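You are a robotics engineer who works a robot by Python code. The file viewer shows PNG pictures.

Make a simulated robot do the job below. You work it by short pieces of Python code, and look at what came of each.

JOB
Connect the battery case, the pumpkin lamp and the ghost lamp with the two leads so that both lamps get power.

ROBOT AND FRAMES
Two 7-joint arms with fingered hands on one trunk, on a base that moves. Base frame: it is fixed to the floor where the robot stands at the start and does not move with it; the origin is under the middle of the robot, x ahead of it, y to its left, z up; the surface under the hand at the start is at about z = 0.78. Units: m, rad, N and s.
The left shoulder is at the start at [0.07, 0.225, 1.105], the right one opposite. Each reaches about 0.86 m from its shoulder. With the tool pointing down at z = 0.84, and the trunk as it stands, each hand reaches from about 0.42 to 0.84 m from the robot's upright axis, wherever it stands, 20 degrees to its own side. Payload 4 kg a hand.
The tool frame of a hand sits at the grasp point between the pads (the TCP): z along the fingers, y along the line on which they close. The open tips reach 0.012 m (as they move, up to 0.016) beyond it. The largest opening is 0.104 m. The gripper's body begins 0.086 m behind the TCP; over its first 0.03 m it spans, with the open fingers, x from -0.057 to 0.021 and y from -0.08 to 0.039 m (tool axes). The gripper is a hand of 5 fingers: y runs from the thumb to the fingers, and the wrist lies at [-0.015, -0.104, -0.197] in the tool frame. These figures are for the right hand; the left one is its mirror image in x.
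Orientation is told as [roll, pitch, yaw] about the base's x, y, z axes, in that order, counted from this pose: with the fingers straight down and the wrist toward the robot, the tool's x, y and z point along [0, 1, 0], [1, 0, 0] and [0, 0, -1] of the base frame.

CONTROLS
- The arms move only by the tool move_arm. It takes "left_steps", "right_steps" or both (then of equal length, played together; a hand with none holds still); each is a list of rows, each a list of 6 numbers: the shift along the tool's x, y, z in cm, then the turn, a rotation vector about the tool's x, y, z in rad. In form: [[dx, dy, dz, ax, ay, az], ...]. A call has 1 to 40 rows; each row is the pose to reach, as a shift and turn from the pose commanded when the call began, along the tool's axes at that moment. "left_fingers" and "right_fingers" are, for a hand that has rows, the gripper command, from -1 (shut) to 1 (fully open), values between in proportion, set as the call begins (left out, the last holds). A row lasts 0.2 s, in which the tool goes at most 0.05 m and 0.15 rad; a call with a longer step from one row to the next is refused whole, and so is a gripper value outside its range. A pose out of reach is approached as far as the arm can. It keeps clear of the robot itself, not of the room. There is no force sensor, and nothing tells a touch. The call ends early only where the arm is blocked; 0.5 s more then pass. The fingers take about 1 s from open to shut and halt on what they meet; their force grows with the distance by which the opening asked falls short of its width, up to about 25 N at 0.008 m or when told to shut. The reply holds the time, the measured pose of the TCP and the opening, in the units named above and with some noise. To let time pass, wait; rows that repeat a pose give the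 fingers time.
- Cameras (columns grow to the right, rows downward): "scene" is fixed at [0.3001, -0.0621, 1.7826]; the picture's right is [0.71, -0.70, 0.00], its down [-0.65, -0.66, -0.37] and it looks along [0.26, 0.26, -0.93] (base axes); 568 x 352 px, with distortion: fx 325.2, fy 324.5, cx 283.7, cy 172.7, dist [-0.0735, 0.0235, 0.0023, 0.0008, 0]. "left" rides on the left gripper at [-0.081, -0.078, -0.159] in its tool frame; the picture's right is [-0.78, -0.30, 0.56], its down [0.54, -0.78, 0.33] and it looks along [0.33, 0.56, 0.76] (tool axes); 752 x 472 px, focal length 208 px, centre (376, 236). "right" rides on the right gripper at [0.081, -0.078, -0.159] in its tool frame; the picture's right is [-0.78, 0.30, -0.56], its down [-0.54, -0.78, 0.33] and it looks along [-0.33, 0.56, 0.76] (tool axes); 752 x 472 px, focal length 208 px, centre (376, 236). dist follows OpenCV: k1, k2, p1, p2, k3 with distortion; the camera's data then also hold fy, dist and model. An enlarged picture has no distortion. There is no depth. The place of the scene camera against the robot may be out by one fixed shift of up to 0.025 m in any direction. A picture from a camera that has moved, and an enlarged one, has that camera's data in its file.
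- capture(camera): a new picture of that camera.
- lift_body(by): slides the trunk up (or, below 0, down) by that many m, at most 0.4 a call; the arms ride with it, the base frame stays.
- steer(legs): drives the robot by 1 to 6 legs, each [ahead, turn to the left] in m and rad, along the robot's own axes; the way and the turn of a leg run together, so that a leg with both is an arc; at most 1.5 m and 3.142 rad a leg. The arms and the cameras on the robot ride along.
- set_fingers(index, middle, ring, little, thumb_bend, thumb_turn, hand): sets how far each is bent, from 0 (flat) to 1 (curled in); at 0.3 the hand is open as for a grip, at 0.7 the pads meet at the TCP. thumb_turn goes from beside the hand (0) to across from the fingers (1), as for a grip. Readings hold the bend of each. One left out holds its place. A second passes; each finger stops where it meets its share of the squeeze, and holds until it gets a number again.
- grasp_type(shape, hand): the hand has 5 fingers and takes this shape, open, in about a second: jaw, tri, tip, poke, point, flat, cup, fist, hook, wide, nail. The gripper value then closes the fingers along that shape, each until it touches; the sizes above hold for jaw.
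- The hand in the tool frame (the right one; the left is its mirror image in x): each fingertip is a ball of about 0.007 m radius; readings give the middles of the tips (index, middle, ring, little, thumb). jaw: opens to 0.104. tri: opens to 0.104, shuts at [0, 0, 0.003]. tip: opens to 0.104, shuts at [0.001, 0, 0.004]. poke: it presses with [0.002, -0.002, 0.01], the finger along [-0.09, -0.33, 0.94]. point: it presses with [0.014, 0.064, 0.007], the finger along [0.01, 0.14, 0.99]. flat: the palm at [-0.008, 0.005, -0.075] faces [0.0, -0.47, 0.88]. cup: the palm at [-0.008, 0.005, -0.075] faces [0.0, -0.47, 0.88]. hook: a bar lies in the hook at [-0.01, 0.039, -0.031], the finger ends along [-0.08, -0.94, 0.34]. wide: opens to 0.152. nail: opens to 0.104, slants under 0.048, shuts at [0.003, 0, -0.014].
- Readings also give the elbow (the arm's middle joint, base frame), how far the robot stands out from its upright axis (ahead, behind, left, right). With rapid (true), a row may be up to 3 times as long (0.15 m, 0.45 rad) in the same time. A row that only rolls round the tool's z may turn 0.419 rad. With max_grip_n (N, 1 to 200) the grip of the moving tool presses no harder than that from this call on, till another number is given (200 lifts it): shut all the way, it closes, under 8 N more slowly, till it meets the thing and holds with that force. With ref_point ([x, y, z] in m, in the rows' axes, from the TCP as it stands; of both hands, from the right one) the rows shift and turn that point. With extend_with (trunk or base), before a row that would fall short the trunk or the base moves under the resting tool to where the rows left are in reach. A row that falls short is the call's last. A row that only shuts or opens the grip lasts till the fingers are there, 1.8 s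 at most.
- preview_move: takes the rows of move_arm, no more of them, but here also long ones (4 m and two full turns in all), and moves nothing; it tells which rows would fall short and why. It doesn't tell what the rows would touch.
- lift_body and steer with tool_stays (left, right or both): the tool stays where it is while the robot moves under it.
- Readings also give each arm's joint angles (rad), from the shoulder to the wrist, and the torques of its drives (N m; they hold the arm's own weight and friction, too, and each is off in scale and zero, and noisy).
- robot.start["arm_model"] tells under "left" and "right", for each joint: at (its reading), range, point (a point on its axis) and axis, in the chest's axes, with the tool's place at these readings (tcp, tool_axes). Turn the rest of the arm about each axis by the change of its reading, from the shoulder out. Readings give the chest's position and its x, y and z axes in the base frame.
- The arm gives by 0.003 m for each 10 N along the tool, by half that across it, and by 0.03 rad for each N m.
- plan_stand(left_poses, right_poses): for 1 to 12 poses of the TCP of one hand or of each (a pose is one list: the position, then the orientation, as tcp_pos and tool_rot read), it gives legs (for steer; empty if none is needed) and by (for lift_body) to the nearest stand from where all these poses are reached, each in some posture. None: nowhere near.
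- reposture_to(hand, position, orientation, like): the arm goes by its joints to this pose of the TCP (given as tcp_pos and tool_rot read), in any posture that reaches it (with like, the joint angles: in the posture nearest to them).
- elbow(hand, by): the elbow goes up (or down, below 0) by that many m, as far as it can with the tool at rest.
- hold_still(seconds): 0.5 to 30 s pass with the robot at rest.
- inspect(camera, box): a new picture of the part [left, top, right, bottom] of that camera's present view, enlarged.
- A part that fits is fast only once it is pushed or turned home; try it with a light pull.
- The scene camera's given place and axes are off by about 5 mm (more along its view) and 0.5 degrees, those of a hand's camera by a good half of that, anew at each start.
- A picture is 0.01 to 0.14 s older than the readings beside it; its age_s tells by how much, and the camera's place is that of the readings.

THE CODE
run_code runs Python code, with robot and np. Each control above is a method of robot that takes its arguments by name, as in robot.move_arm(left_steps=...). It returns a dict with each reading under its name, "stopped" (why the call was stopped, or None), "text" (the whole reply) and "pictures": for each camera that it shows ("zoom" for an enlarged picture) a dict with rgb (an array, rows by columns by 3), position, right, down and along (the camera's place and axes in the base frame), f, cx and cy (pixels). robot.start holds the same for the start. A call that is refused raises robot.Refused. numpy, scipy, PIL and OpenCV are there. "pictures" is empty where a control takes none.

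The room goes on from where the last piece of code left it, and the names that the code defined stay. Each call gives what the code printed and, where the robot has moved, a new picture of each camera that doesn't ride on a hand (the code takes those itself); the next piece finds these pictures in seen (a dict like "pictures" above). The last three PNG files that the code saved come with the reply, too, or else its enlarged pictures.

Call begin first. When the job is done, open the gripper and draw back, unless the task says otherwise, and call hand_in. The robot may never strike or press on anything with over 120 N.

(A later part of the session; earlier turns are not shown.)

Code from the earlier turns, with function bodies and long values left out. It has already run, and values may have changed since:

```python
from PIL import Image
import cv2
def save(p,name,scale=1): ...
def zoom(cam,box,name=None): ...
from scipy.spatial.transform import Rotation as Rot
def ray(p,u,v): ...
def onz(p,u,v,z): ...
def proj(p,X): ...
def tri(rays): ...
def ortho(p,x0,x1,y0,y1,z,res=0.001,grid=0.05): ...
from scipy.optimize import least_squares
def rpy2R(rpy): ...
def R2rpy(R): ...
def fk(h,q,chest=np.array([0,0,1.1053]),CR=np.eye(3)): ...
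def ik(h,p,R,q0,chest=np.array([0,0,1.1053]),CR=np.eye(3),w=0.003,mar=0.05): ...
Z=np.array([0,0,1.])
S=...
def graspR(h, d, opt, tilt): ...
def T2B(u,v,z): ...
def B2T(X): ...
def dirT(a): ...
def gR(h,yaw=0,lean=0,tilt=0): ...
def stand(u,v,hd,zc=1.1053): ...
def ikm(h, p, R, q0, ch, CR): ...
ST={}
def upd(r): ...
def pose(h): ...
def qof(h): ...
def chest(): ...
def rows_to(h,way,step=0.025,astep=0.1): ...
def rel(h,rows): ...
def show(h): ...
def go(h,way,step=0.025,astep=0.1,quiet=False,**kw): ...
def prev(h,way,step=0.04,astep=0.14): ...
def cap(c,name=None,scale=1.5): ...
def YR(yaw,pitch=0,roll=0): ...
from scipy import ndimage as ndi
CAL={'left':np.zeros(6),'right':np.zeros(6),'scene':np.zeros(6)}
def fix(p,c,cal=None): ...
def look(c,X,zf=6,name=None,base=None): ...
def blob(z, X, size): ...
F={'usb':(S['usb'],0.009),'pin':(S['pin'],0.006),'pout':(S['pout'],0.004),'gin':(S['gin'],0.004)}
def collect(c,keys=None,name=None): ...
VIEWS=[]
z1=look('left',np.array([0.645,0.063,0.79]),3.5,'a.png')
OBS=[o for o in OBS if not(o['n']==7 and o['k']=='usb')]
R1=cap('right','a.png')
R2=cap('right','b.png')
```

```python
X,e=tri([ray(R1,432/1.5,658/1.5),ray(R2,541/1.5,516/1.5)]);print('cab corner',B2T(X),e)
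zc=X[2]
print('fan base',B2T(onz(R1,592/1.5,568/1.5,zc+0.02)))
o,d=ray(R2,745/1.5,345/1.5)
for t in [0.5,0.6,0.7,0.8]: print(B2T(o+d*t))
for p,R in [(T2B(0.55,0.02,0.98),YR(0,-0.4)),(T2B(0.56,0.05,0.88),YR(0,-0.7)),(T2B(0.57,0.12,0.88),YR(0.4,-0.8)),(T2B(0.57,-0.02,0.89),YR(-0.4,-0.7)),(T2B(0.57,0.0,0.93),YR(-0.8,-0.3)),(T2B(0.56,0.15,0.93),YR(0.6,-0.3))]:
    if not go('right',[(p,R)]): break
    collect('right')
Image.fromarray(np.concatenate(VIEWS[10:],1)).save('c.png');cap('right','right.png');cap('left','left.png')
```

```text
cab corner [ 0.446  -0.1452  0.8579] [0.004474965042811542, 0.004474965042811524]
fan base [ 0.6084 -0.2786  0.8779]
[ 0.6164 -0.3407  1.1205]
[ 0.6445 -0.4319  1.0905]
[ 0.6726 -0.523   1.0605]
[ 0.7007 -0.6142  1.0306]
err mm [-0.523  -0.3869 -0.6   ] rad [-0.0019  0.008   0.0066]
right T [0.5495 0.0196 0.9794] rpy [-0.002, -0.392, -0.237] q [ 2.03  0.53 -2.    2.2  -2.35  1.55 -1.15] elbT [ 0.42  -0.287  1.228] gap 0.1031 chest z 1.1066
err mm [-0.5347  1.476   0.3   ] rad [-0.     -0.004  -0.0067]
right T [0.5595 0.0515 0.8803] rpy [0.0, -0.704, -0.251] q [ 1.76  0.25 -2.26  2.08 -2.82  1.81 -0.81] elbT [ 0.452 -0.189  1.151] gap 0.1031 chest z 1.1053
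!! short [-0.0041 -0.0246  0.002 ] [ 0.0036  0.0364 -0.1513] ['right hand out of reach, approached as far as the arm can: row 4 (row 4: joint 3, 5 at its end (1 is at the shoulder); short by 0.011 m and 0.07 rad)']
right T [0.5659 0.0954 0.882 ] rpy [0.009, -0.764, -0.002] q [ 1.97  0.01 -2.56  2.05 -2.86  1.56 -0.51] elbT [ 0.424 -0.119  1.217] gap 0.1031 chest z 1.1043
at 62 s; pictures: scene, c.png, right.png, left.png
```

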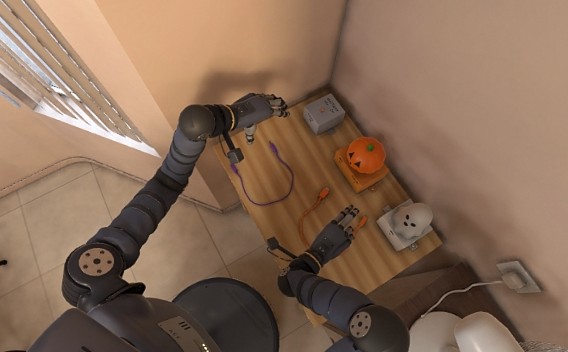

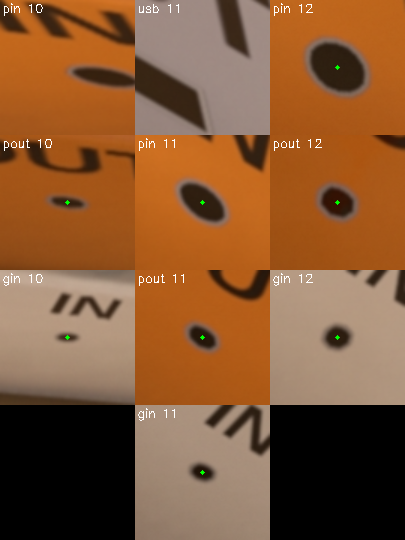

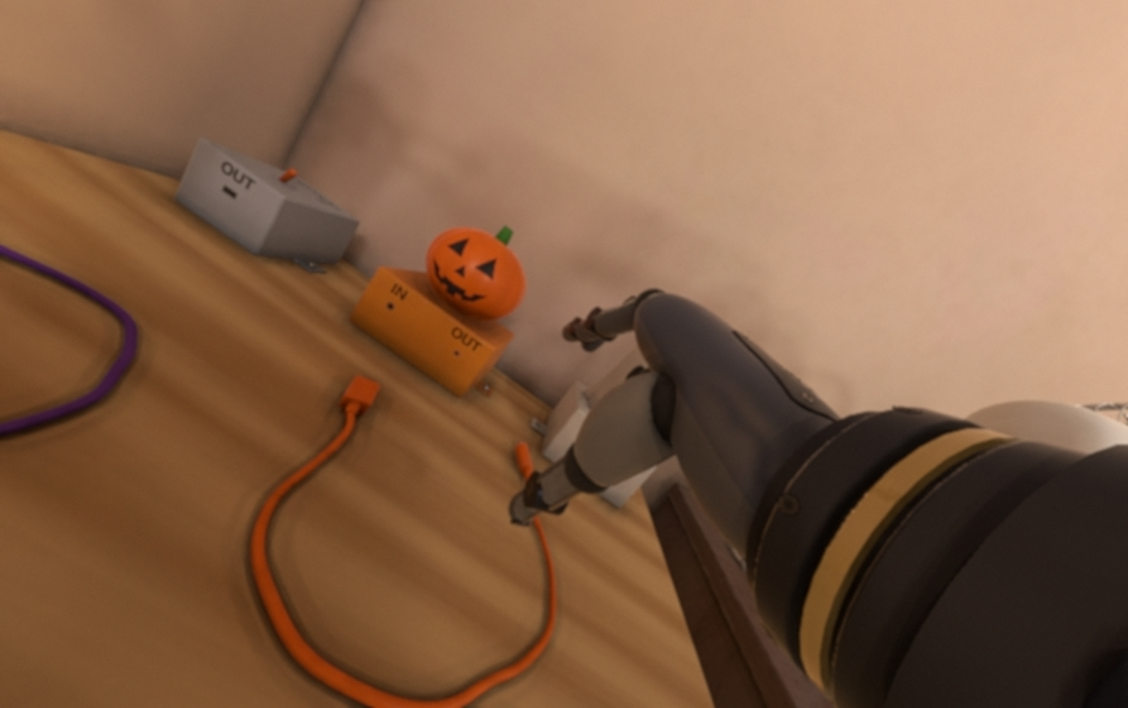

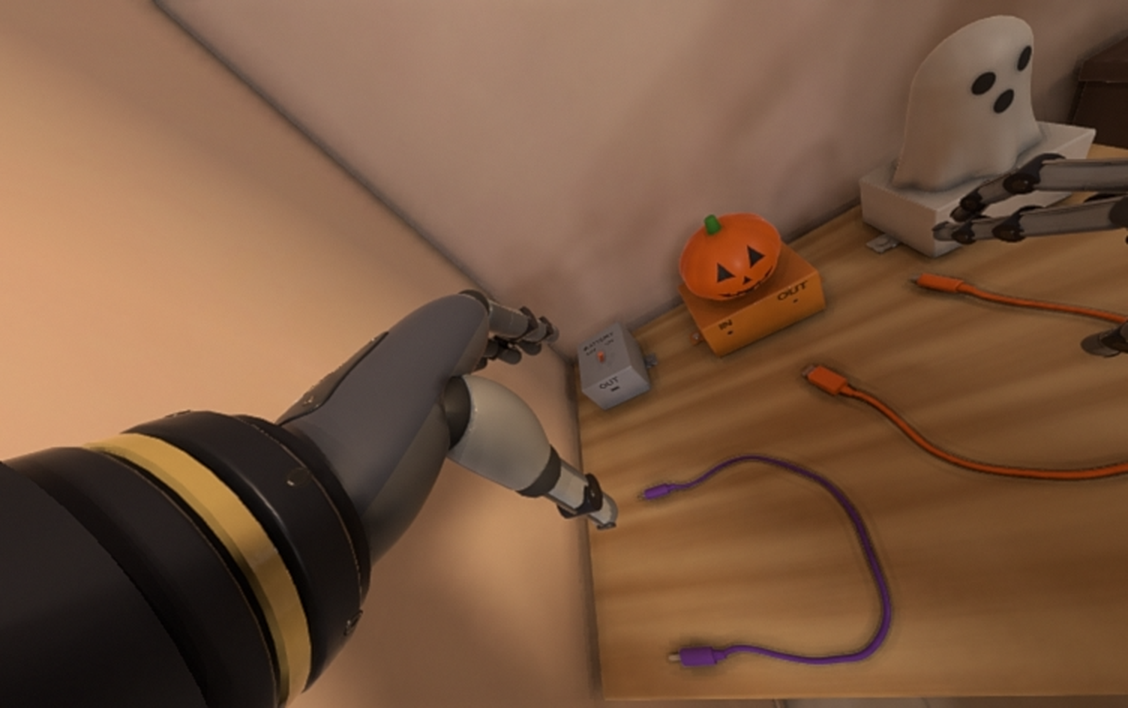

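```python
collect('right')
for p,R in [(T2B(0.58,0.06,0.89),YR(-0.4,-0.7)),(T2B(0.60,0.12,0.90),YR(-0.7,-0.4)),(T2B(0.58,0.14,0.96),YR(0.0,-0.1)),(T2B(0.58,0.14,0.92),YR(0.1,-0.4,0.4)),(T2B(0.55,0.05,1.0),YR(-0.1,-0.3))]:
    if not go('right',[(p,R)]): break
    collect('right')
Image.fromarray(np.concatenate(VIEWS[13:],1)).save('c.png')
keys=['usb','pin','pout','gin']
def ba(obs,verbose=True):
    x0=np.r_[CAL['left'],CAL['right'],np.concatenate([S[k] for k in keys])]
    def f(x,raw=False):
        cal={'left':x[:6],'right':x[6:12]};P=x[12:].reshape(-1,3);res=[]
        for o in obs:
            pf=fix(o['p'],o['c'],cal[o['c']]);oo,d=ray(pf,*o['uv']);X=P[keys.index(o['k'])]
            dist=np.linalg.norm(X-oo);e=(X-oo)-d*((X-oo)@d)
            res.append(e*1000 if raw else e/np.hypot(0.0002,0.0006*dist))
        if raw: return np.array(res)
        return np.r_[np.concatenate(res),x[:3]/0.003,x[3:6]/0.005,x[6:9]/0.003,x[9:12]/0.005]
    s=least_squares(f,x0,loss='soft_l1',x_scale=0.001)
    r=f(s.x,True);cov=np.linalg.inv(s.jac.T@s.jac)
    if verbose:
        for o,e in zip(obs,r): print(o['n'],o['c'],o['k'],B2T(e).round(2),end=' | ')
        print('\nrms',np.sqrt((r**2).sum(1).mean()));print(s.x[:12]*1000);print('sd',np.sqrt(np.diag(cov))*1000)
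        for k,X in zip(keys,s.x[12:].reshape(-1,3)): print(k,B2T(X))
    return s.x
x=ba(OBS)
```

```text
err mm [-0.4238 -1.1394 -2.7   ] rad [-0.0067  0.0039  0.0019]
right T [0.5796 0.0589 0.8873] rpy [-0.01, -0.699, -0.636] q [ 1.81  0.   -2.25  1.76 -2.34  1.91 -0.68] elbT [ 0.432 -0.107  1.172] gap 0.1031 chest z 1.1041
err mm [ 0.7394 -0.5189  2.5   ] rad [ 0.0029 -0.0037 -0.0017]
right T [0.6007 0.1195 0.9025] rpy [0.005, -0.401, -0.948] q [ 1.65 -0.08 -1.87  1.25 -2.22  1.97 -0.96] elbT [ 0.428 -0.078  1.12 ] gap 0.1031 chest z 1.1007
err mm [-1.0274 -0.1806 -0.1   ] rad [ 0.004  -0.001   0.0077]
right T [0.579  0.1398 0.9599] rpy [0.004, -0.101, -0.237] q [ 1.79  0.25 -1.7   1.63 -2.11  1.52 -1.49] elbT [ 0.447 -0.187  1.169] gap 0.1031 chest z 1.0994
err mm [-0.3716  1.3227 -0.4   ] rad [-0.0059  0.0034 -0.004 ]
right T [0.5796 0.1413 0.9196] rpy [0.394, -0.396, -0.146] q [ 1.6   0.51 -1.79  1.96 -2.77  1.2  -1.12] elbT [ 0.446 -0.269  1.104] gap 0.1031 chest z 1.0994
err mm [0.6604 0.0021 0.6   ] rad [ 0.0106 -0.0001  0.0006]
right T [0.5507 0.05   1.0006] rpy [0.011, -0.299, -0.347] q [ 1.87  0.46 -1.7   2.03 -2.23  1.74 -1.29] elbT [ 0.434 -0.256  1.188] gap 0.1031 chest z 1.0993
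0 left usb [0.36 0.22 0.54] | 0 left pin [0.41 0.3  0.45] | 0 left pout [0.36 0.29 0.32] | 0 left gin [0.31 0.33 0.04] | 1 right usb [-0.65  0.34  0.02] | 1 right pin [-0.27  0.57  0.16] | 1 right pout [-0.16  0.58  0.11] | 1 right gin [ 0.05  0.42 -0.02] | 2 left pin [ 0.05 -0.6  -0.11] | 2 left pout [-0.12 -0.82 -0.07] | 2 left gin [-0.62 -0.89  0.09] | 3 left usb [-0.15  0.27  0.2 ] | 3 left pout [0.1  0.04 0.36] | 3 left gin [0.35 0.17 0.79] | 4 left usb [ 0.09 -0.15 -0.1 ] | 4 left pin [-0.01 -0.09 -0.07] | 4 left pout [-0.08 -0.11 -0.15] | 5 left usb [0.58 0.15 0.92] | 5 left pin [0.27 0.32 0.51] | 5 left pout [0.22 0.15 0.27] | 6 left usb [-0.16  0.14  0.06] | 6 left pin [-0.15  0.04 -0.06] | 6 left pout [-0.2  -0.68 -0.05] | 7 left pin [-0.36  0.67 -0.13] | 7 left pout [-0.38  0.77 -0.31] | 7 left gin [-0.26  0.97 -0.8 ] | 8 left usb [-0.67 -0.21 -0.99] | 8 left pin [-0.71 -0.1  -0.87] | 8 left pout [-0.68 -0.09 -0.8 ] | 8 left gin [-0.66 -0.17 -0.62] | 9 left usb [ 0.39 -0.02  0.33] | 9 left pin [ 0.17 -0.15  0.15] | 9 left pout [-0.06 -0.2   0.01] | 9 left gin [-0.39 -0.34 -0.06] | 10 right pout [0.12 0.63 0.16] | 10 right gin [0.42 0.06 0.19] | 11 right pin [ 1.78 -1.53  0.85] | 11 right pout [ 1.11 -1.04  0.78] | 11 right gin [ 0.13 -0.09  0.16] | 12 right pin [ 0.19 -0.81 -0.42] | 12 right pout [ 0.   -0.94 -0.4 ] | 12 right gin [-0.51 -1.   -0.16] | 13 right usb [-1.32  0.94 -0.97] | 13 right pin [-0.91  1.79 -0.3 ] | 13 right pout [-0.47  2.03 -0.24] | 14 right pin [0.42 0.38 0.91] | 14 right pout [0.58 0.42 0.97] | 14 right gin [1.33 0.79 1.11] | 15 right pin [-0.12  0.04 -0.09] | 15 right pout [-0.01  0.38 -0.16] | 15 right gin [ 0.11  0.19 -0.17] | 16 right usb [ 0.5  -1.32 -0.69] | 16 right pin [ 0.45 -1.16  0.12] | 16 right pout [ 0.37 -1.2   0.39] |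 17 right usb [ 0.35 -0.52 -0.3 ] | 17 right pin [ 0.05 -0.04  0.03] | 17 right pout [-0.04  0.06 -0.04] | 18 right pin [-0.07 -0.75 -0.37] | 18 right pout [-0.23 -0.69 -0.3 ] | 18 right gin [-0.53 -0.58 -0.18] | 
rms 0.9749555600115782
[ -0.9863   0.7681   0.5769  -2.669   10.0619  -1.2877   2.1135   1.6823  -1.106  -11.4754  -4.3704   7.6539]
sd [0.565  0.4868 0.3034 1.1028 1.1895 0.8551 0.6403 0.5468 0.4342 1.2781 1.4253 0.9933 0.4672 0.404  0.4579 0.3302 0.3029 0.4142 0.3344 0.3075 0.4019
 0.3849 0.4063 0.4956]
usb [0.6962 0.4483 0.8207]
pin [0.6949 0.2685 0.8209]
pout [0.6942 0.1884 0.8209]
gin [ 0.6926 -0.0016  0.821 ]
at 71 s; pictures: scene, c.png
```

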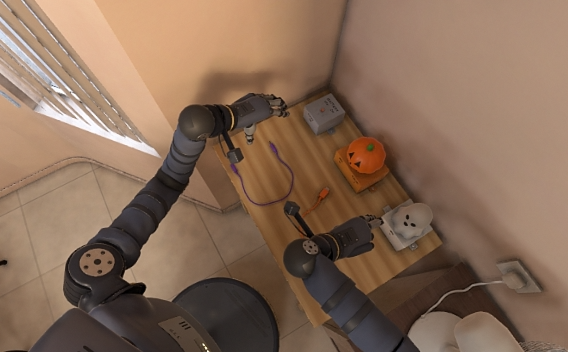

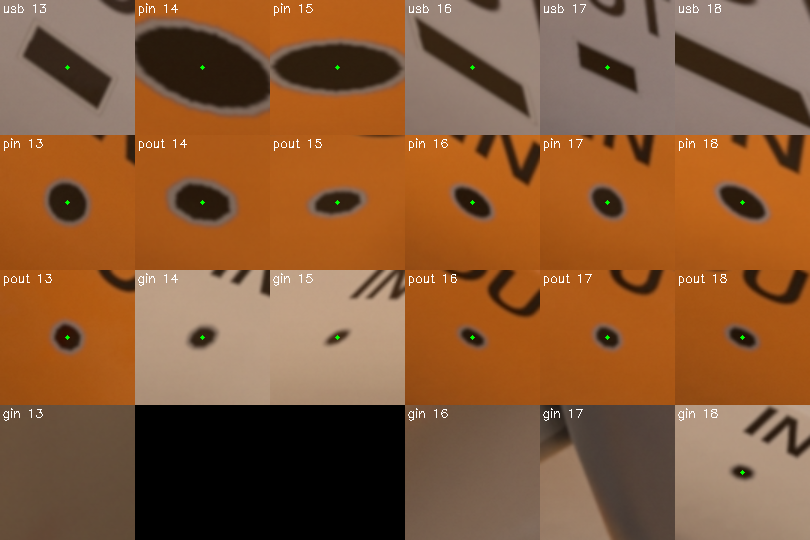

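```python
CAL['left']=x[:6].copy();CAL['right']=x[6:12].copy()
for k,X in zip(keys,x[12:].reshape(-1,3)): S[k]=X.copy()
for k in F: F[k]=(S[k],F[k][1])
th=np.radians(-14.46)
U=np.array([np.cos(th),np.sin(th),0]);V=np.array([-np.sin(th),np.cos(th),0])
for k in S: print(k,B2T(S[k]))
def plane(z,O,e1,e2,half=(0.04,0.03),res=0.0001,grid=0.005,c=None):
    # picture z resampled on the plane through O; e1 to the right, e2 up
    p=fix(z,c or z['cam'])
    a=np.arange(-half[0],half[0],res);b=np.arange(half[1],-half[1],-res)
    A,B=np.meshgrid(a,b);Q=O+A[...,None]*e1+B[...,None]*e2-p['position']
    zz=Q@p['along'];Uu=p['cx']+p['f']*(Q@p['right'])/zz;Vv=p['cy']+p['f']*(Q@p['down'])/zz
    im=cv2.remap(np.asarray(z['rgb']).astype(np.uint8),Uu.astype(np.float32),Vv.astype(np.float32),cv2.INTER_CUBIC)
    im=np.clip(im.astype(float)*min(2.2,230/max(1,np.percentile(im,99))),0,255).astype(np.uint8)
    if grid:
        ov=im.copy()
        for i in range(-int(half[0]/grid),int(half[0]/grid)+1):
            cc=int(round((i*grid+half[0])/res));cv2.line(ov,(cc,0),(cc,im.shape[0]),(0,255,255) if i else (255,255,255),1)
        for i in range(-int(half[1]/grid),int(half[1]/grid)+1):
            rr=int(round((half[1]-i*grid)/res));cv2.line(ov,(0,rr),(im.shape[1],rr),(0,255,255) if i else (255,255,255),1)
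        im=cv2.addWeighted(im,0.7,ov,0.3,0)
    return im
zr=look('right',np.array([0.64,0.063,0.786]),6,'a.png');zl=look('left',np.array([0.64,0.063,0.786]),6,'b.png')
Image.fromarray(plane(z1,np.array([0.64,0.063,0.790]),np.array([0,-1,0]),np.array([1,0,0]),(0.03,0.04))).save('c.png')
```

```text
usb [0.6926 0.4539 0.8207]
pin [0.6927 0.2741 0.8209]
pout [0.6927 0.194  0.8209]
gin [0.6926 0.0039 0.821 ]
at 71 s; pictures: a.png, b.png, c.png
```

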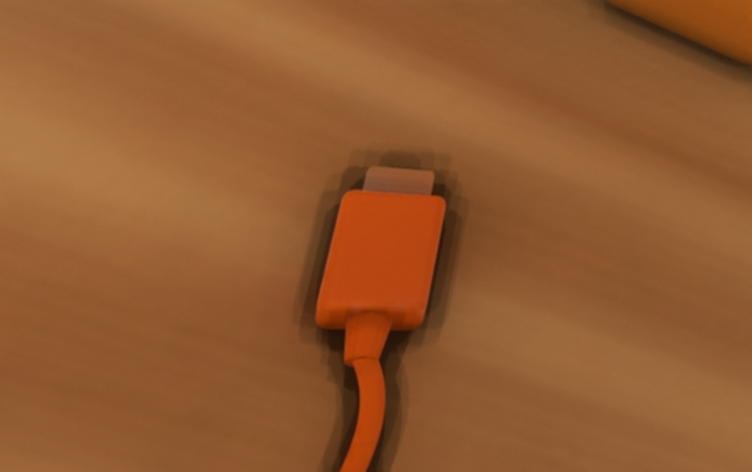

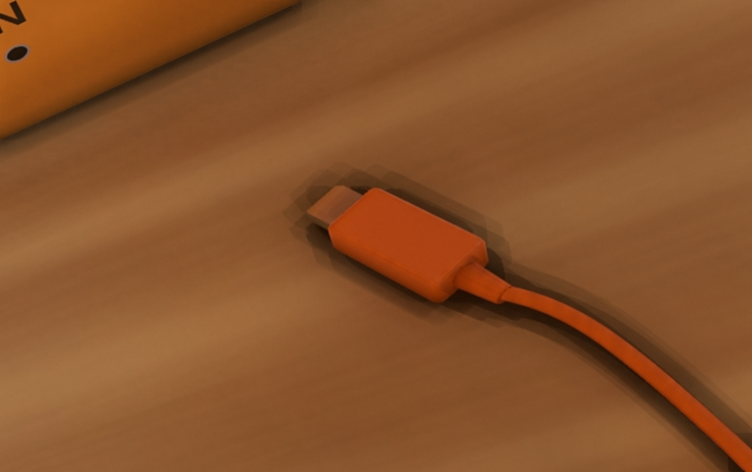

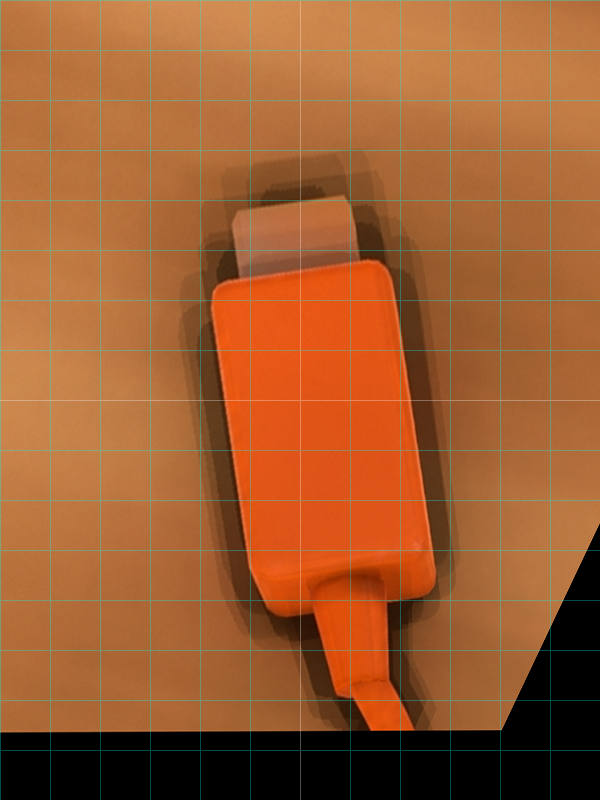

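```python
upd(robot.grasp_type(shape='tri',hand='left'))
go('right',[(T2B(0.50,0.16,1.0),YR(0.1,-0.3))])
upd(robot.lift_body(by=0.11));show('left');show('right')
print(ST['robot x, y, heading'],ST['stands out'])
r=upd(robot.steer(legs=[[0,-0.30]]));print(ST['robot x, y, heading']);show('left');show('right')
cap('left','left.png');cap('right','right.png')
```

```text
err mm [-1.1055 -0.5738 -2.7   ] rad [-0.0049  0.0005 -0.0061]
right T [0.4989 0.1594 0.9973] rpy [-0.005, -0.299, -0.157] q [ 1.86  0.18 -1.67  1.91 -2.22  1.72 -1.3 ] elbT [ 0.44  -0.163  1.19 ] gap 0.1031 chest z 1.0994
left T [0.4973 0.3865 1.16  ] rpy [-0.001, -0.298, -0.144] q [ 0.89  0.46 -0.12  2.02  0.58 -1.84  0.25] elbT [0.211 0.433 1.037] gap 0.1019 chest z 1.21
right T [0.5008 0.1603 1.1073] rpy [-0.006, -0.297, -0.156] q [ 1.86  0.19 -1.67  1.91 -2.22  1.72 -1.3 ] elbT [ 0.439 -0.161  1.303] gap 0.1031 chest z 1.21
[0.0005, 0.001, 0.004] [0.65, 0.27, 0.439, 0.325]
[-0.0007, 0.0017, -0.302]
left T [0.5883 0.2214 1.1606] rpy [-0.001, -0.298, -0.446] q [ 0.89  0.46 -0.12  2.02  0.59 -1.84  0.25] elbT [0.331 0.356 1.04 ] gap 0.1019 chest z 1.2101
right T [0.5257 0.0053 1.1065] rpy [-0.005, -0.296, -0.459] q [ 1.86  0.18 -1.67  1.91 -2.22  1.72 -1.3 ] elbT [ 0.372 -0.283  1.302] gap 0.1031 chest z 1.2101
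at 77 s; pictures: scene, left.png, right.png
```

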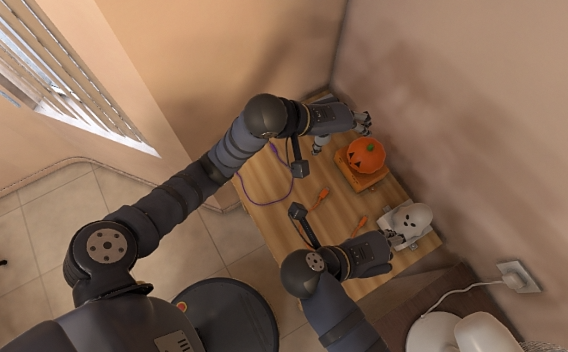

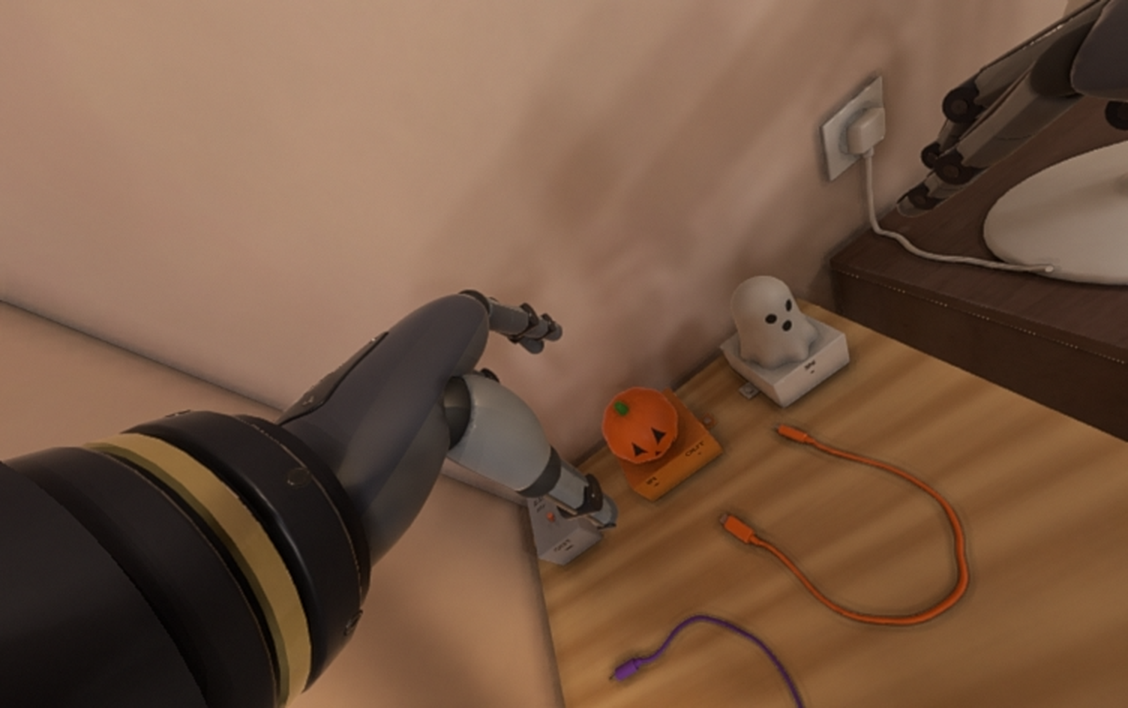

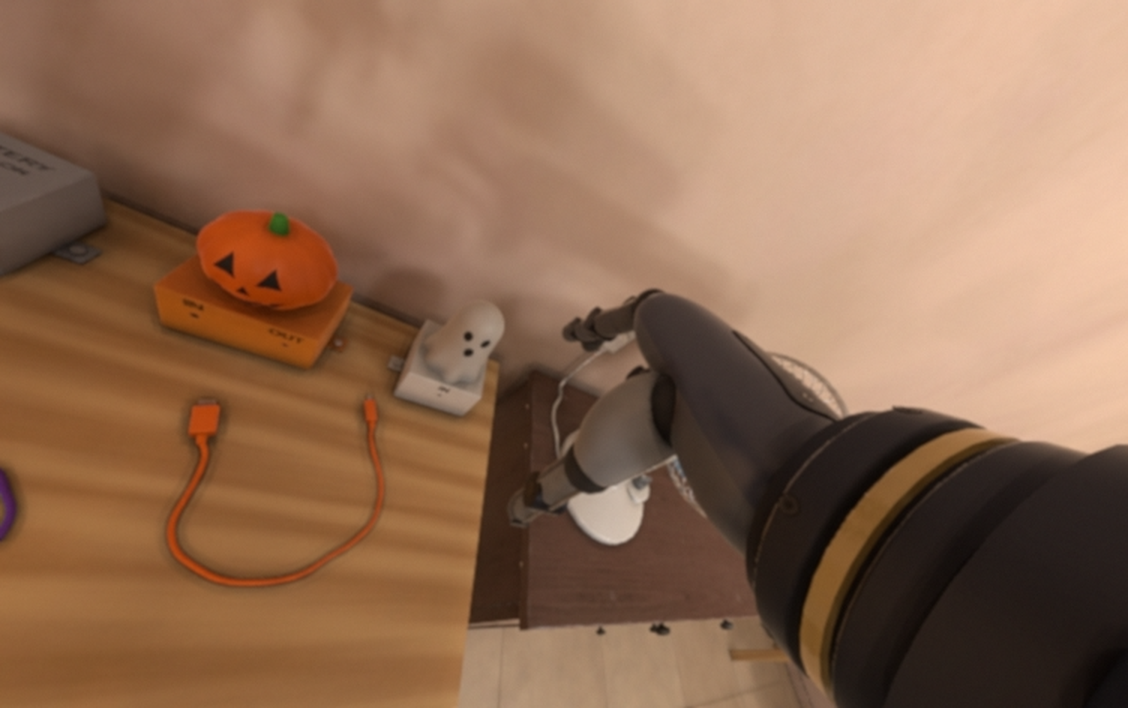

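```python
r=upd(robot.steer(legs=[[0.065,0]]));print(ST['robot x, y, heading']);show('left');show('right')
ch,CR=chest()
print(fk('left',qof('left'),ch,CR)[0],pose('left')[0])
Pusb=np.array([0.6385,0.0615,0.7855]);yaw_usb=np.radians(7.5)-th
print(B2T(Pusb),yaw_usb)
def plan(h,way,q0=None,pr=True):
    ch,CR=chest();q=qof(h) if q0 is None else q0;out=[]
    for p,R in way:
        q,e,m=ikm(h,p,R,q,ch,CR);P=fk(h,q,ch,CR)[2];out.append(q)
        if pr: print(B2T(p).round(3),q.round(2),'e%.3f m%.2f'%(e,m),'elb',B2T(P[3]).round(2),'wr',B2T(P[5]).round(2))
    return out
way=[(T2B(0.58,0.28,0.98),gR('left',-0.7)),(T2B(0.58,0.25,0.93),gR('left',0)),(Pusb+0.08*Z,gR('left',yaw_usb)),(Pusb+0.006*Z,gR('left',yaw_usb)),(T2B(0.6,0.35,0.85),gR('left',0)),(S['usb']-0.06*U,gR('left')),(S['usb']-0.02*U,gR('left'))]
plan('left',way);
prev('left',way[:3])
```

```text
[0.0606, -0.0189, -0.302]
left T [0.6555 0.217  1.1595] rpy [0.0, -0.296, -0.448] q [ 0.89  0.46 -0.12  2.02  0.59 -1.84  0.25] elbT [0.397 0.35  1.039] gap 0.1019 chest z 1.2097
right T [0.5912 0.0014 1.1063] rpy [-0.006, -0.296, -0.46] q [ 1.86  0.18 -1.67  1.91 -2.22  1.72 -1.3 ] elbT [ 0.438 -0.288  1.301] gap 0.1031 chest z 1.2097
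[0.6881 0.0457 1.1595] [0.6889 0.0464 1.1595]
[0.6029 0.219  0.7855] 0.3832743037379548
[0.58 0.28 0.98] [ 1.91  0.96 -2.09  2.09  1.04 -1.57  2.08] e0.000 m0.42 elb [0.35 0.47 1.27] wr [0.5  0.21 1.18]
[0.58 0.25 0.93] [ 1.82  0.63 -2.17  1.79  1.42 -1.69  2.74] e0.001 m0.27 elb [0.43 0.39 1.27] wr [0.57 0.15 1.13]
[0.603 0.219 0.865] [ 1.65  0.43 -2.18  1.41  1.62 -1.65  2.95] e0.002 m0.06 elb [0.46 0.32 1.22] wr [0.63 0.12 1.06]
[0.603 0.219 0.792] [ 1.45  0.4  -2.1   1.27  1.48 -1.61  2.93] e0.002 m0.07 elb [0.46 0.31 1.16] wr [0.63 0.12 0.99]
[0.6  0.35 0.85] [ 1.58  0.83 -2.09  1.63  1.14 -1.57  2.54] e0.000 m0.43 elb [0.39 0.44 1.2 ] wr [0.59 0.25 1.05]
[0.633 0.454 0.821] [ 1.49  0.9  -2.07  1.35  1.08 -1.38  2.27] e0.000 m0.50 elb [0.38 0.45 1.18] wr [0.62 0.35 1.02]
[0.673 0.454 0.821] [ 1.46  0.79 -2.04  1.13  1.13 -1.35  2.17] e0.000 m0.53 elb [0.4  0.43 1.17] wr [0.66 0.35 1.02]
16 every row is in reach
left fingertips at the last pose, as now bent (base frame): [[0.639, 0.121, 0.863], [0.621, 0.119, 0.862], [0.614, 0.051, 0.921], [0.603, 0.048, 0.928], [0.645, 0.002, 0.864]]
at 79 s; pictures: scene
```

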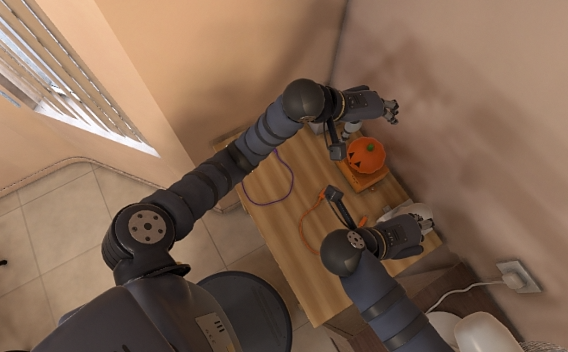

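```python
go('left',[(T2B(0.60,0.33,1.08),YR(0.1,-0.2))])
go('right',[(T2B(0.53,0.0,1.08),YR(0.1,-0.5))])
HP={'right':np.array([[0,0,0],[0.081,-0.078,-0.159],[-0.015,-0.104,-0.197],[0,0.06,0],[0,-0.06,0],[-0.05,0.03,-0.05]])}
HP['left']=HP['right']*[-1,1,1]
def jpath(h,q1,n=9):
    ch,CR=chest();q0=qof(h)
    for s in np.linspace(0,1,n):
        p,R,P=fk(h,q0+(q1-q0)*s,ch,CR)
        print('%.2f'%s,'tcp',B2T(p).round(2),'cam',B2T(p+R@HP[h][1]).round(2),'wr',B2T(P[5]).round(2),'elb',B2T(P[3]).round(2))
tgt=(T2B(0.55,0.02,1.02),YR(0.1,-0.6))
q1=plan('right',[tgt],q0=np.array([1.2,0.5,-1.0,2.0,0.3,-1.2,0.9]))[0]
jpath('right',q1)
plan('right',[(T2B(0.57,-0.02,0.86),YR(0.15,-0.75)),(T2B(0.62,0.15,0.86),YR(0.2,-0.8))],q0=q1);
plan('right',[(T2B(0.57,-0.02,0.86),YR(0.15,-0.75)),(T2B(0.62,0.15,0.86),YR(0.2,-0.8))]);
```

```text
err mm [-1.9795  0.0845  2.6   ] rad [-0.0054 -0.0056 -0.0018]
left T [0.598  0.3301 1.0826] rpy [-0.006, -0.205, -0.153] q [ 0.52  0.73  0.07  2.18  0.62 -1.78  0.43] elbT [0.293 0.435 1.009] gap 0.1019 chest z 1.2108
err mm [-0.4524 -0.6917  1.2   ] rad [0.0032 0.0033 0.0023]
right T [ 0.5295 -0.0007  1.0812] rpy [0.004, -0.497, -0.152] q [ 1.85  0.29 -1.82  2.31 -2.57  1.66 -1.19] elbT [ 0.431 -0.321  1.295] gap 0.1031 chest z 1.2108
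[0.55 0.02 1.02] [ 0.48  0.06 -0.99  2.19 -0.49 -1.55  0.75] e0.001 m0.32 elb [ 0.29 -0.24  0.92] wr [ 0.35 -0.01  1.12]
0.00 tcp [ 0.53 -0.    1.08] cam [0.38 0.06 1.18] wr [ 0.35 -0.04  1.2 ] elb [ 0.43 -0.32  1.29]
0.12 tcp [0.42 0.09 1.02] cam [0.35 0.08 1.2 ] wr [ 0.34 -0.02  1.19] elb [ 0.44 -0.31  1.24]
0.25 tcp [0.3  0.16 1.05] cam [0.36 0.09 1.22] wr [ 0.33 -0.01  1.19] elb [ 0.45 -0.3   1.19]
0.38 tcp [0.24 0.2  1.15] cam [0.39 0.08 1.21] wr [ 0.33 -0.    1.18] elb [ 0.44 -0.29  1.14]
0.50 tcp [0.27 0.19 1.27] cam [0.4  0.08 1.18] wr [ 0.33 -0.    1.18] elb [ 0.42 -0.28  1.08]
0.62 tcp [0.37 0.16 1.32] cam [0.4  0.08 1.14] wr [0.34 0.   1.17] elb [ 0.4  -0.27  1.04]
0.75 tcp [0.49 0.11 1.29] cam [0.38 0.09 1.12] wr [ 0.34 -0.    1.16] elb [ 0.37 -0.26  0.99]
0.88 tcp [0.56 0.06 1.17] cam [0.38 0.09 1.12] wr [ 0.35 -0.01  1.14] elb [ 0.33 -0.25  0.95]
1.00 tcp [0.55 0.02 1.02] cam [0.39 0.09 1.11] wr [ 0.35 -0.01  1.12] elb [ 0.29 -0.24  0.92]
[ 0.57 -0.02  0.86] [ 0.36  0.4  -1.19  1.91 -0.83 -1.05  1.36] e0.000 m0.60 elb [ 0.23 -0.35  0.92] wr [ 0.36 -0.07  0.93]
[0.62 0.15 0.86] [ 0.75 -0.04 -1.57  1.37 -0.72 -1.2   1.64] e0.001 m0.36 elb [ 0.35 -0.21  0.97] wr [0.41 0.09 0.92]
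[ 0.57 -0.02  0.86] [ 1.67 -0.21 -2.56  1.92 -2.85  1.68 -0.52] e0.492 m0.01 elb [ 0.45 -0.17  1.23] wr [ 0.36 -0.02  0.97]
[0.62 0.15 0.86] [ 1.57 -0.39 -2.46  1.45 -2.85  1.4  -0.71] e0.376 m0.01 elb [ 0.43 -0.11  1.2 ] wr [0.42 0.09 0.96]
at 82 s; pictures: scene
```

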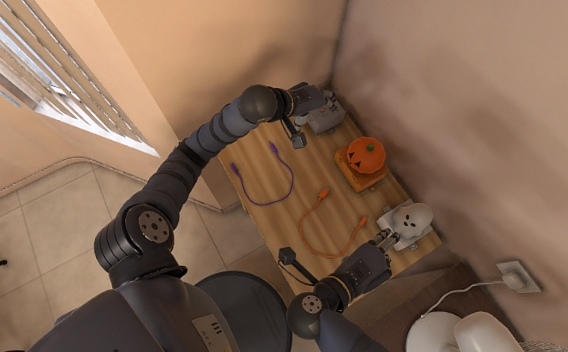

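```python
def repost(h,p,R,like):
    try:
        r=upd(robot.reposture_to(hand=h,position=[float(a) for a in p],orientation=[float(a) for a in R2rpy(R)],like=[float(a) for a in like]));show(h);return r
    except robot.Refused as e: print('refused',e)
r=repost('right',*tgt,q1)
if r: print(r['text'][:300])
cap('right','right.png')
```

```text
right T [0.5502 0.0192 1.0196] rpy [0.005, -0.598, -0.151] q [ 0.98  0.26 -1.39  2.2  -0.18 -1.74  1.28] elbT [ 0.391 -0.311  1.035] gap 0.1031 chest z 1.21
clock: 87.2
left_tcp_pos: [0.6617, 0.1702, 1.0825]
left_tool_rot: [-0.003, -0.203, -0.155]
left_finger_gap: 0.1019
left_shape: tri
left_bend: [0.31, 0.3, 0.95, 0.96, 0.3, 0.97]
left_fingertips: [[-0.009, 0.0574, 0.0032], [0.0081, 0.0584, 0.004], [0.0248, -0.008, -0.0547], [0.0359, -0.0086, -0.0621],
at 87 s; pictures: scene, right.png
```

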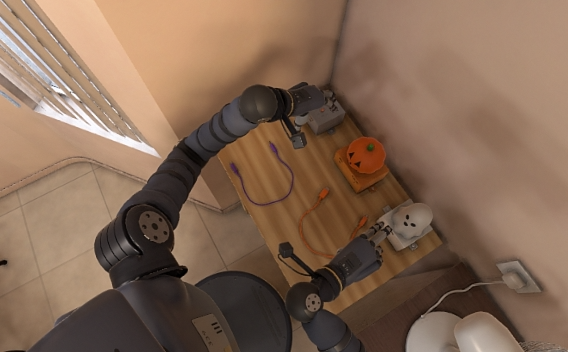

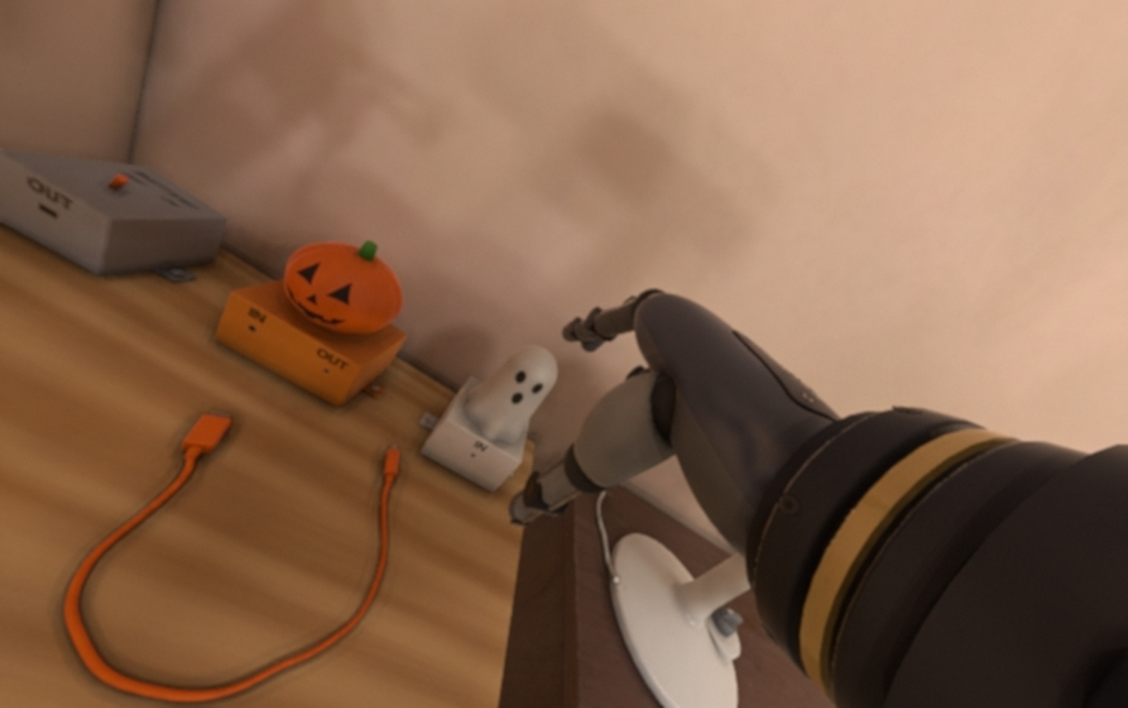

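```python
go('right',[(T2B(0.57,0.0,0.86),YR(0.15,-0.9))],right_fingers=-0.65)
collect('right')
zr=look('right',Pusb,6,'a.png')
go('left',[(T2B(0.58,0.31,1.0),gR('left',-0.9)),(T2B(0.56,0.28,0.93),gR('left',0)),(T2B(0.57,0.24,0.88),gR('left',yaw_usb))],left_fingers=-0.25)
cap('left','left.png');cap('right','right.png')
```

```text
err mm [-0.1189 -0.5147  1.5   ] rad [-0.0041  0.0024 -0.0013]
right T [ 0.5699 -0.0005  0.8615] rpy [-0.006, -0.897, -0.099] q [ 0.77  0.38 -1.73  1.81 -0.87 -1.39  1.78] elbT [ 0.331 -0.347  0.982] gap 0.0177 chest z 1.2098
err mm [ 1.786   0.3924 -2.5   ] rad [0.0026 0.0043 0.0043]
left T [0.5718 0.2404 0.8775] rpy [0.003, -0.004, 1.706] q [ 1.42  0.63 -1.76  1.58  1.35 -1.94  2.99] elbT [0.427 0.382 1.161] gap 0.0398 chest z 1.2065
at 94 s; pictures: scene, a.png, left.png, right.png
```

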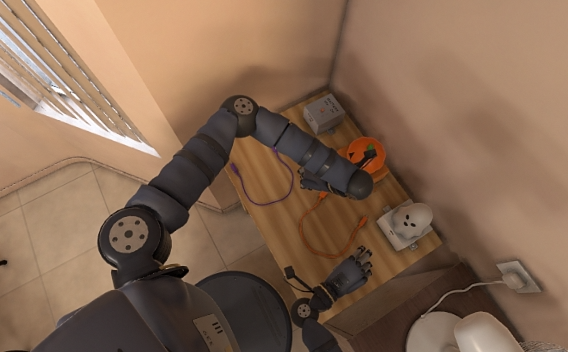

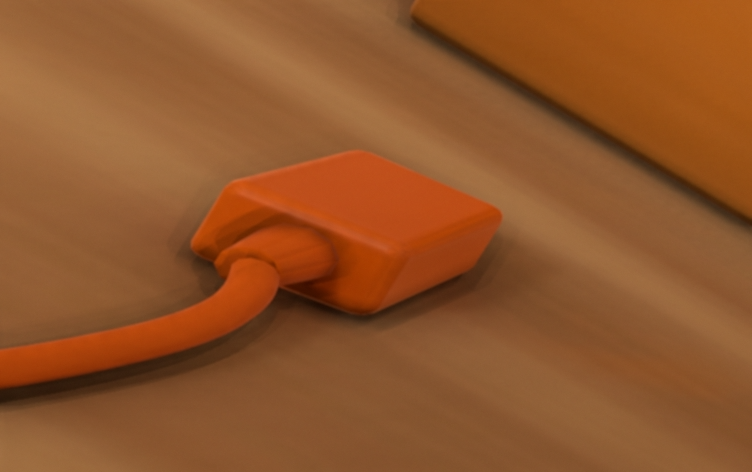

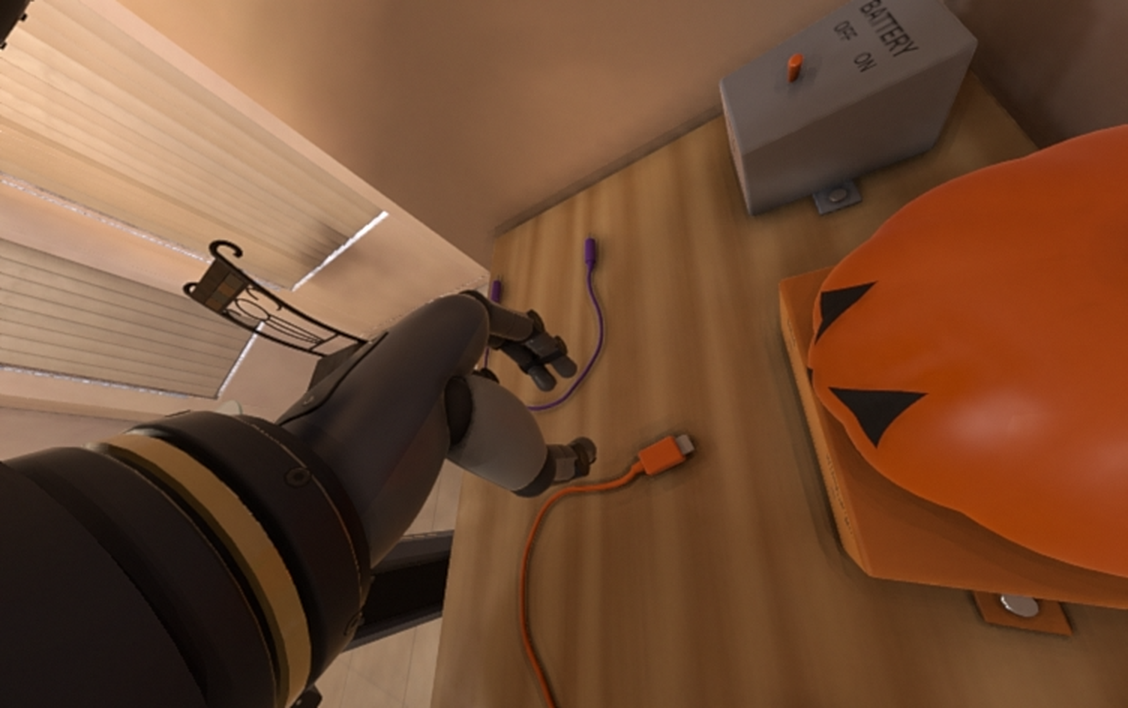

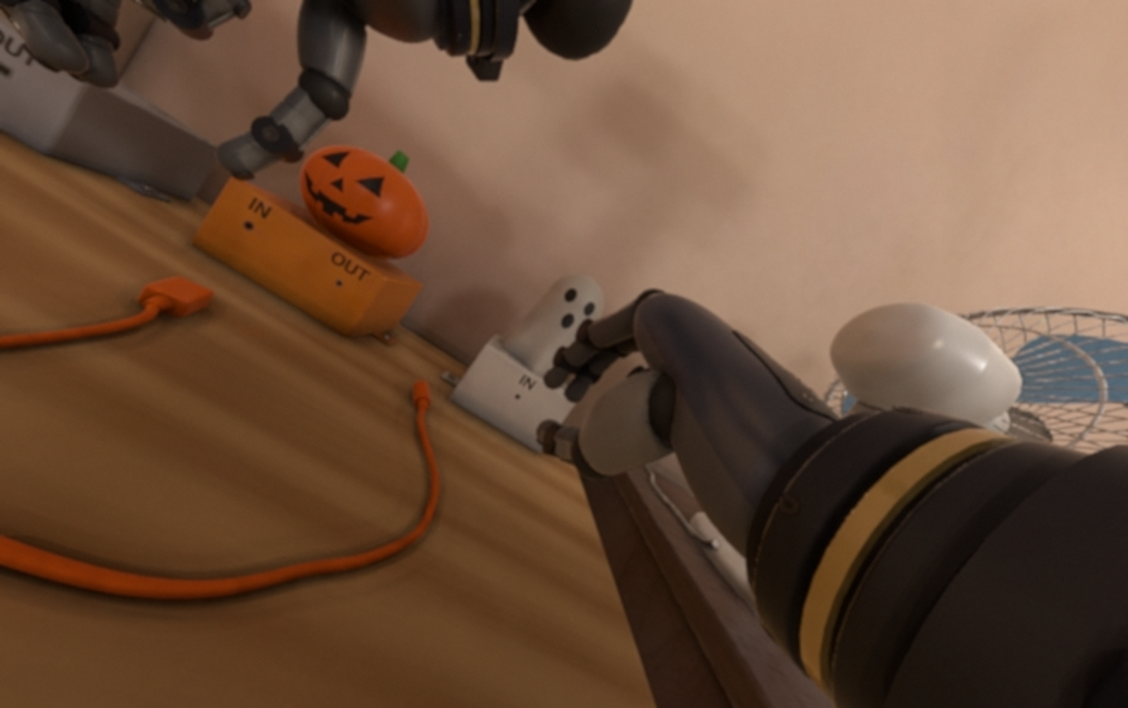

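```python
from scipy.spatial import ConvexHull
def projN(p,X):
    q=X-p['position'];zz=q@p['along']
    return np.stack([p['cx']+p['f']*(q@p['right'])/zz,p['cy']+p['f']*(q@p['down'])/zz],-1)
_sp=np.array([[np.cos(a)*np.cos(b),np.sin(a)*np.cos(b),np.sin(b)] for a in np.linspace(0,np.pi/2,4) for b in np.linspace(0,np.pi/2,4)])
def rbox(x0,x1,w,t,r):
    c=np.array([(x0+x1)/2,0,0]);hs=np.array([(x1-x0)/2,w/2,t/2])-r
    return np.concatenate([c+(hs+r*_sp)*np.array([a,b,cc]) for a in(1,-1) for b in(1,-1) for cc in(1,-1)])
def cyl(x0,x1,d0,d1=None,r=0.0):
    d1=d1 or d0;a=np.linspace(0,2*np.pi,32,endpoint=False)
    rings=[(x0,d0/2-r),(x0+r,d0/2),(x1-r,d1/2),(x1,d1/2-r)]
    return np.concatenate([np.stack([np.full_like(a,xx),rr*np.cos(a),rr*np.sin(a)],1) for xx,rr in rings])
MOD={'usb':dict(L=0.030,w=0.018,t=0.009,l=0.009,tw=0.012,tt=0.0045),'barrel':dict(L=0.030,w=0.012,l=0.009,tw=0.0055),'jack':dict(L=0.026,w=0.010,l=0.009,tw=0.0035)}
def parts(kind,m=None):
    m=m or MOD[kind]
    if kind=='usb': return rbox(-m['L'],0,m['w'],m['t'],0.0013),rbox(0,m['l'],m['tw'],m['tt'],0.0002),cyl(-m['L']-0.012,-m['L'],0.0052,0.007)
    return cyl(-m['L'],0,m['w'],r=0.0005),cyl(0,m['l'],m['tw'],r=0.0003),cyl(-m['L']-0.011,-m['L'],m['w']*0.45,m['w']*0.62)
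def feat(z,col):
    a=np.asarray(z['rgb']).astype(np.float32)+6
    f=np.log(a[...,0]/a[...,1]) if col=='orange' else np.log(a[...,2]/a[...,1])
    return cv2.GaussianBlur(f,(0,0),0.8)
def hull2(p,P3):
    uv=projN(p,P3);h=ConvexHull(uv);return uv[h.vertices],h.equations
def edgepts(z,p,P3,col,rad,mind):
    poly,_=hull2(p,P3);f=z.setdefault('feat'+col,feat(z,col));out=[]
    cl=np.vstack([poly,poly[:1]]);seg=np.linalg.norm(np.diff(cl,axis=0),axis=1);cs=np.r_[0,np.cumsum(seg)]
    for s in np.linspace(0,cs[-1],120,endpoint=False):
        i=min(np.searchsorted(cs,s,'right')-1,len(seg)-1);d=(cl[i+1]-cl[i])/max(seg[i],1e-9);q=cl[i]+d*(s-cs[i]);n=np.array([d[1],-d[0]])
        ts=np.arange(-rad-3,rad+3.01,0.5);pp=q+ts[:,None]*n
        if pp.min()<1 or pp[:,0].max()>f.shape[1]-2 or pp[:,1].max()>f.shape[0]-2: continue
        v=ndi.map_coordinates(f,[pp[:,1],pp[:,0]],order=1);g=v[:-8]-v[8:];j=np.argmax(g)
        if g[j]<mind or j==0 or j==len(g)-1: continue
        out.append(q+n*ts[j+4])
    return np.array(out).reshape(-1,2)
def fitplug(kind,views,p0,R0,dims=False,rads=(0.002,0.001,0.0007),sd_off=0.0005,prior=(0.005,0.2),mind=0.13,flat=False,masks=None):
    col='purple' if kind=='jack' else 'orange';m0=dict(MOD[kind]);dk=[k for k in('L','w','t') if k in m0] if dims else []
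    n=len(views);x=np.zeros(6+2*n+len(dk));ps=[fix(z,z['cam']) for z in views]
    sc=[p['f']/((p0-p['position'])@p['along']) for p in ps]
    def state(x):
        m=dict(m0)
        for i,k in enumerate(dk): m[k]=m0[k]+x[6+2*n+i]
        R=R0@Rot.from_rotvec(x[3:6]).as_matrix();P=p0+x[:3]
        pp=[dict(p,cx=p['cx']+x[6+2*i]*sc[i],cy=p['cy']+x[7+2*i]*sc[i]) for i,p in enumerate(ps)]
        return P,R,m,pp
    for rad in rads:
        P,R,m,pp=state(x);B=P+parts(kind,m)[0]@R.T
        E=[edgepts(z,p,B,col,rad*s,mind) for z,p,s in zip(views,pp,sc)]
        if masks:
            E=[e[masks[i](e)] if masks[i] and len(e) else e for i,e in enumerate(E)]
        def f(x):
            P,R,m,pp=state(x);B=P+parts(kind,m)[0]@R.T;res=[]
            for p,e,s in zip(pp,E,sc):
                if len(e)==0: continue
                _,eq=hull2(p,B);res.append((e@eq[:,:2].T+eq[:,2]).max(1)/s/0.00015)
            res=np.concatenate(res);res=np.sign(res)*np.sqrt(np.log1p(res**2))*0.5
            ar=np.array([0.01 if kind!='usb' or flat else prior[1],0.01 if flat else prior[1],prior[1]])
            return np.r_[res,x[:3]/prior[0],x[3:6]/ar,x[6:6+2*n]/sd_off,x[6+2*n:]/0.002]
        s=least_squares(f,x,x_scale=np.r_[[1e-3]*3,[0.05]*3,[1e-3]*(2*n+len(dk))],diff_step=None,max_nfev=40);x=s.x
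    P,R,m,pp=state(x)
    return dict(P=P,R=R,m=m,pp=pp,E=E,off=x[6:6+2*n]*1000,kind=kind,views=views)
def overlay(z,p,kind,P,R,m=None,E=None,crop=0.032,out=420,extra=None):
    im=np.asarray(z['rgb']).astype(float);im=np.clip(im*min(2.0,235/np.percentile(im,99)),0,255).astype(np.uint8)
    C=P-R[:,0]*0.008;c=proj(p,C);s=p['f']/np.linalg.norm(C-p['position']);s*=(np.linalg.norm(C-p['position'])/((C-p['position'])@p['along']))**1.5;k=out/(2*crop*s)
    M=np.array([[k,0,out/2-k*c[0]],[0,k,out/2-k*c[1]]]);im=cv2.warpAffine(im,M,(out,out),flags=cv2.INTER_CUBIC)
    tf=lambda uv:np.round((uv*k+M[:,2])*16).astype(np.int32)
    for pt,colr in zip(parts(kind,m)[:2],[(0,255,0),(0,255,255)]):
        poly,_=hull2(p,P+pt@R.T);cv2.polylines(im,[tf(poly)],True,colr,1,cv2.LINE_AA,4)
    if E is not None:
        for e in E: cv2.circle(im,tuple(int(a) for a in tf(e)),16,(0,0,255),-1,cv2.LINE_AA,4)
    for X in (extra or []): cv2.circle(im,tuple(int(a) for a in tf(proj(p,X))),40,(255,255,255),1,cv2.LINE_AA,4)
    return im
def showfit(ft,name,**kw):
    Image.fromarray(np.concatenate([overlay(z,p,ft['kind'],ft['P'],ft['R'],ft['m'],e,**kw) for z,p,e in zip(ft['views'],ft['pp'],ft['E'])],1)).save(name)
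    d=B2T(ft['R'][:,0]);print('front T',B2T(ft['P']),'yaw %.3f pitch(up) %.3f roll %.3f'%(np.arctan2(d[1],d[0]),np.arcsin(d[2]),np.arcsin(ft['R'][2,1])),'off',ft['off'].round(2),{k:round(v,4) for k,v in ft['m'].items()})
def PR(yaw): d=dirT(yaw);return np.stack([d,np.cross(Z,d),Z],1)
zl=look('left',Pusb,6);zr=look('right',Pusb,6)
ft=fitplug('usb',[zl,zr,z1],Pusb+0.015*dirT(yaw_usb),PR(yaw_usb),dims=True,flat=True,rads=(0.003,0.0015,0.0007),sd_off=0.0008)
showfit(ft,'a.png')
p,R=pose('left');look('right',p,2.5,'b.png');look('left',p,4,'c.png');print(ST['left_fingertips'])
```

```text
front T [0.6154 0.2242 0.7868] yaw 0.401 pitch(up) -0.002 roll -0.003 off [-0.82  0.77 -0.85 -0.07  0.17  0.02] {'L': np.float64(0.0303), 'w': np.float64(0.0182), 't': np.float64(0.0119), 'l': 0.009, 'tw': 0.012, 'tt': 0.0045}
[[-0.0086, 0.0255, 0.0038], [0.0089, 0.0265, 0.0028], [0.0246, -0.0073, -0.055], [0.0352, -0.0079, -0.0623], [0.0001, -0.0272, 0.0029]]
at 94 s; pictures: a.png, b.png, c.png
```

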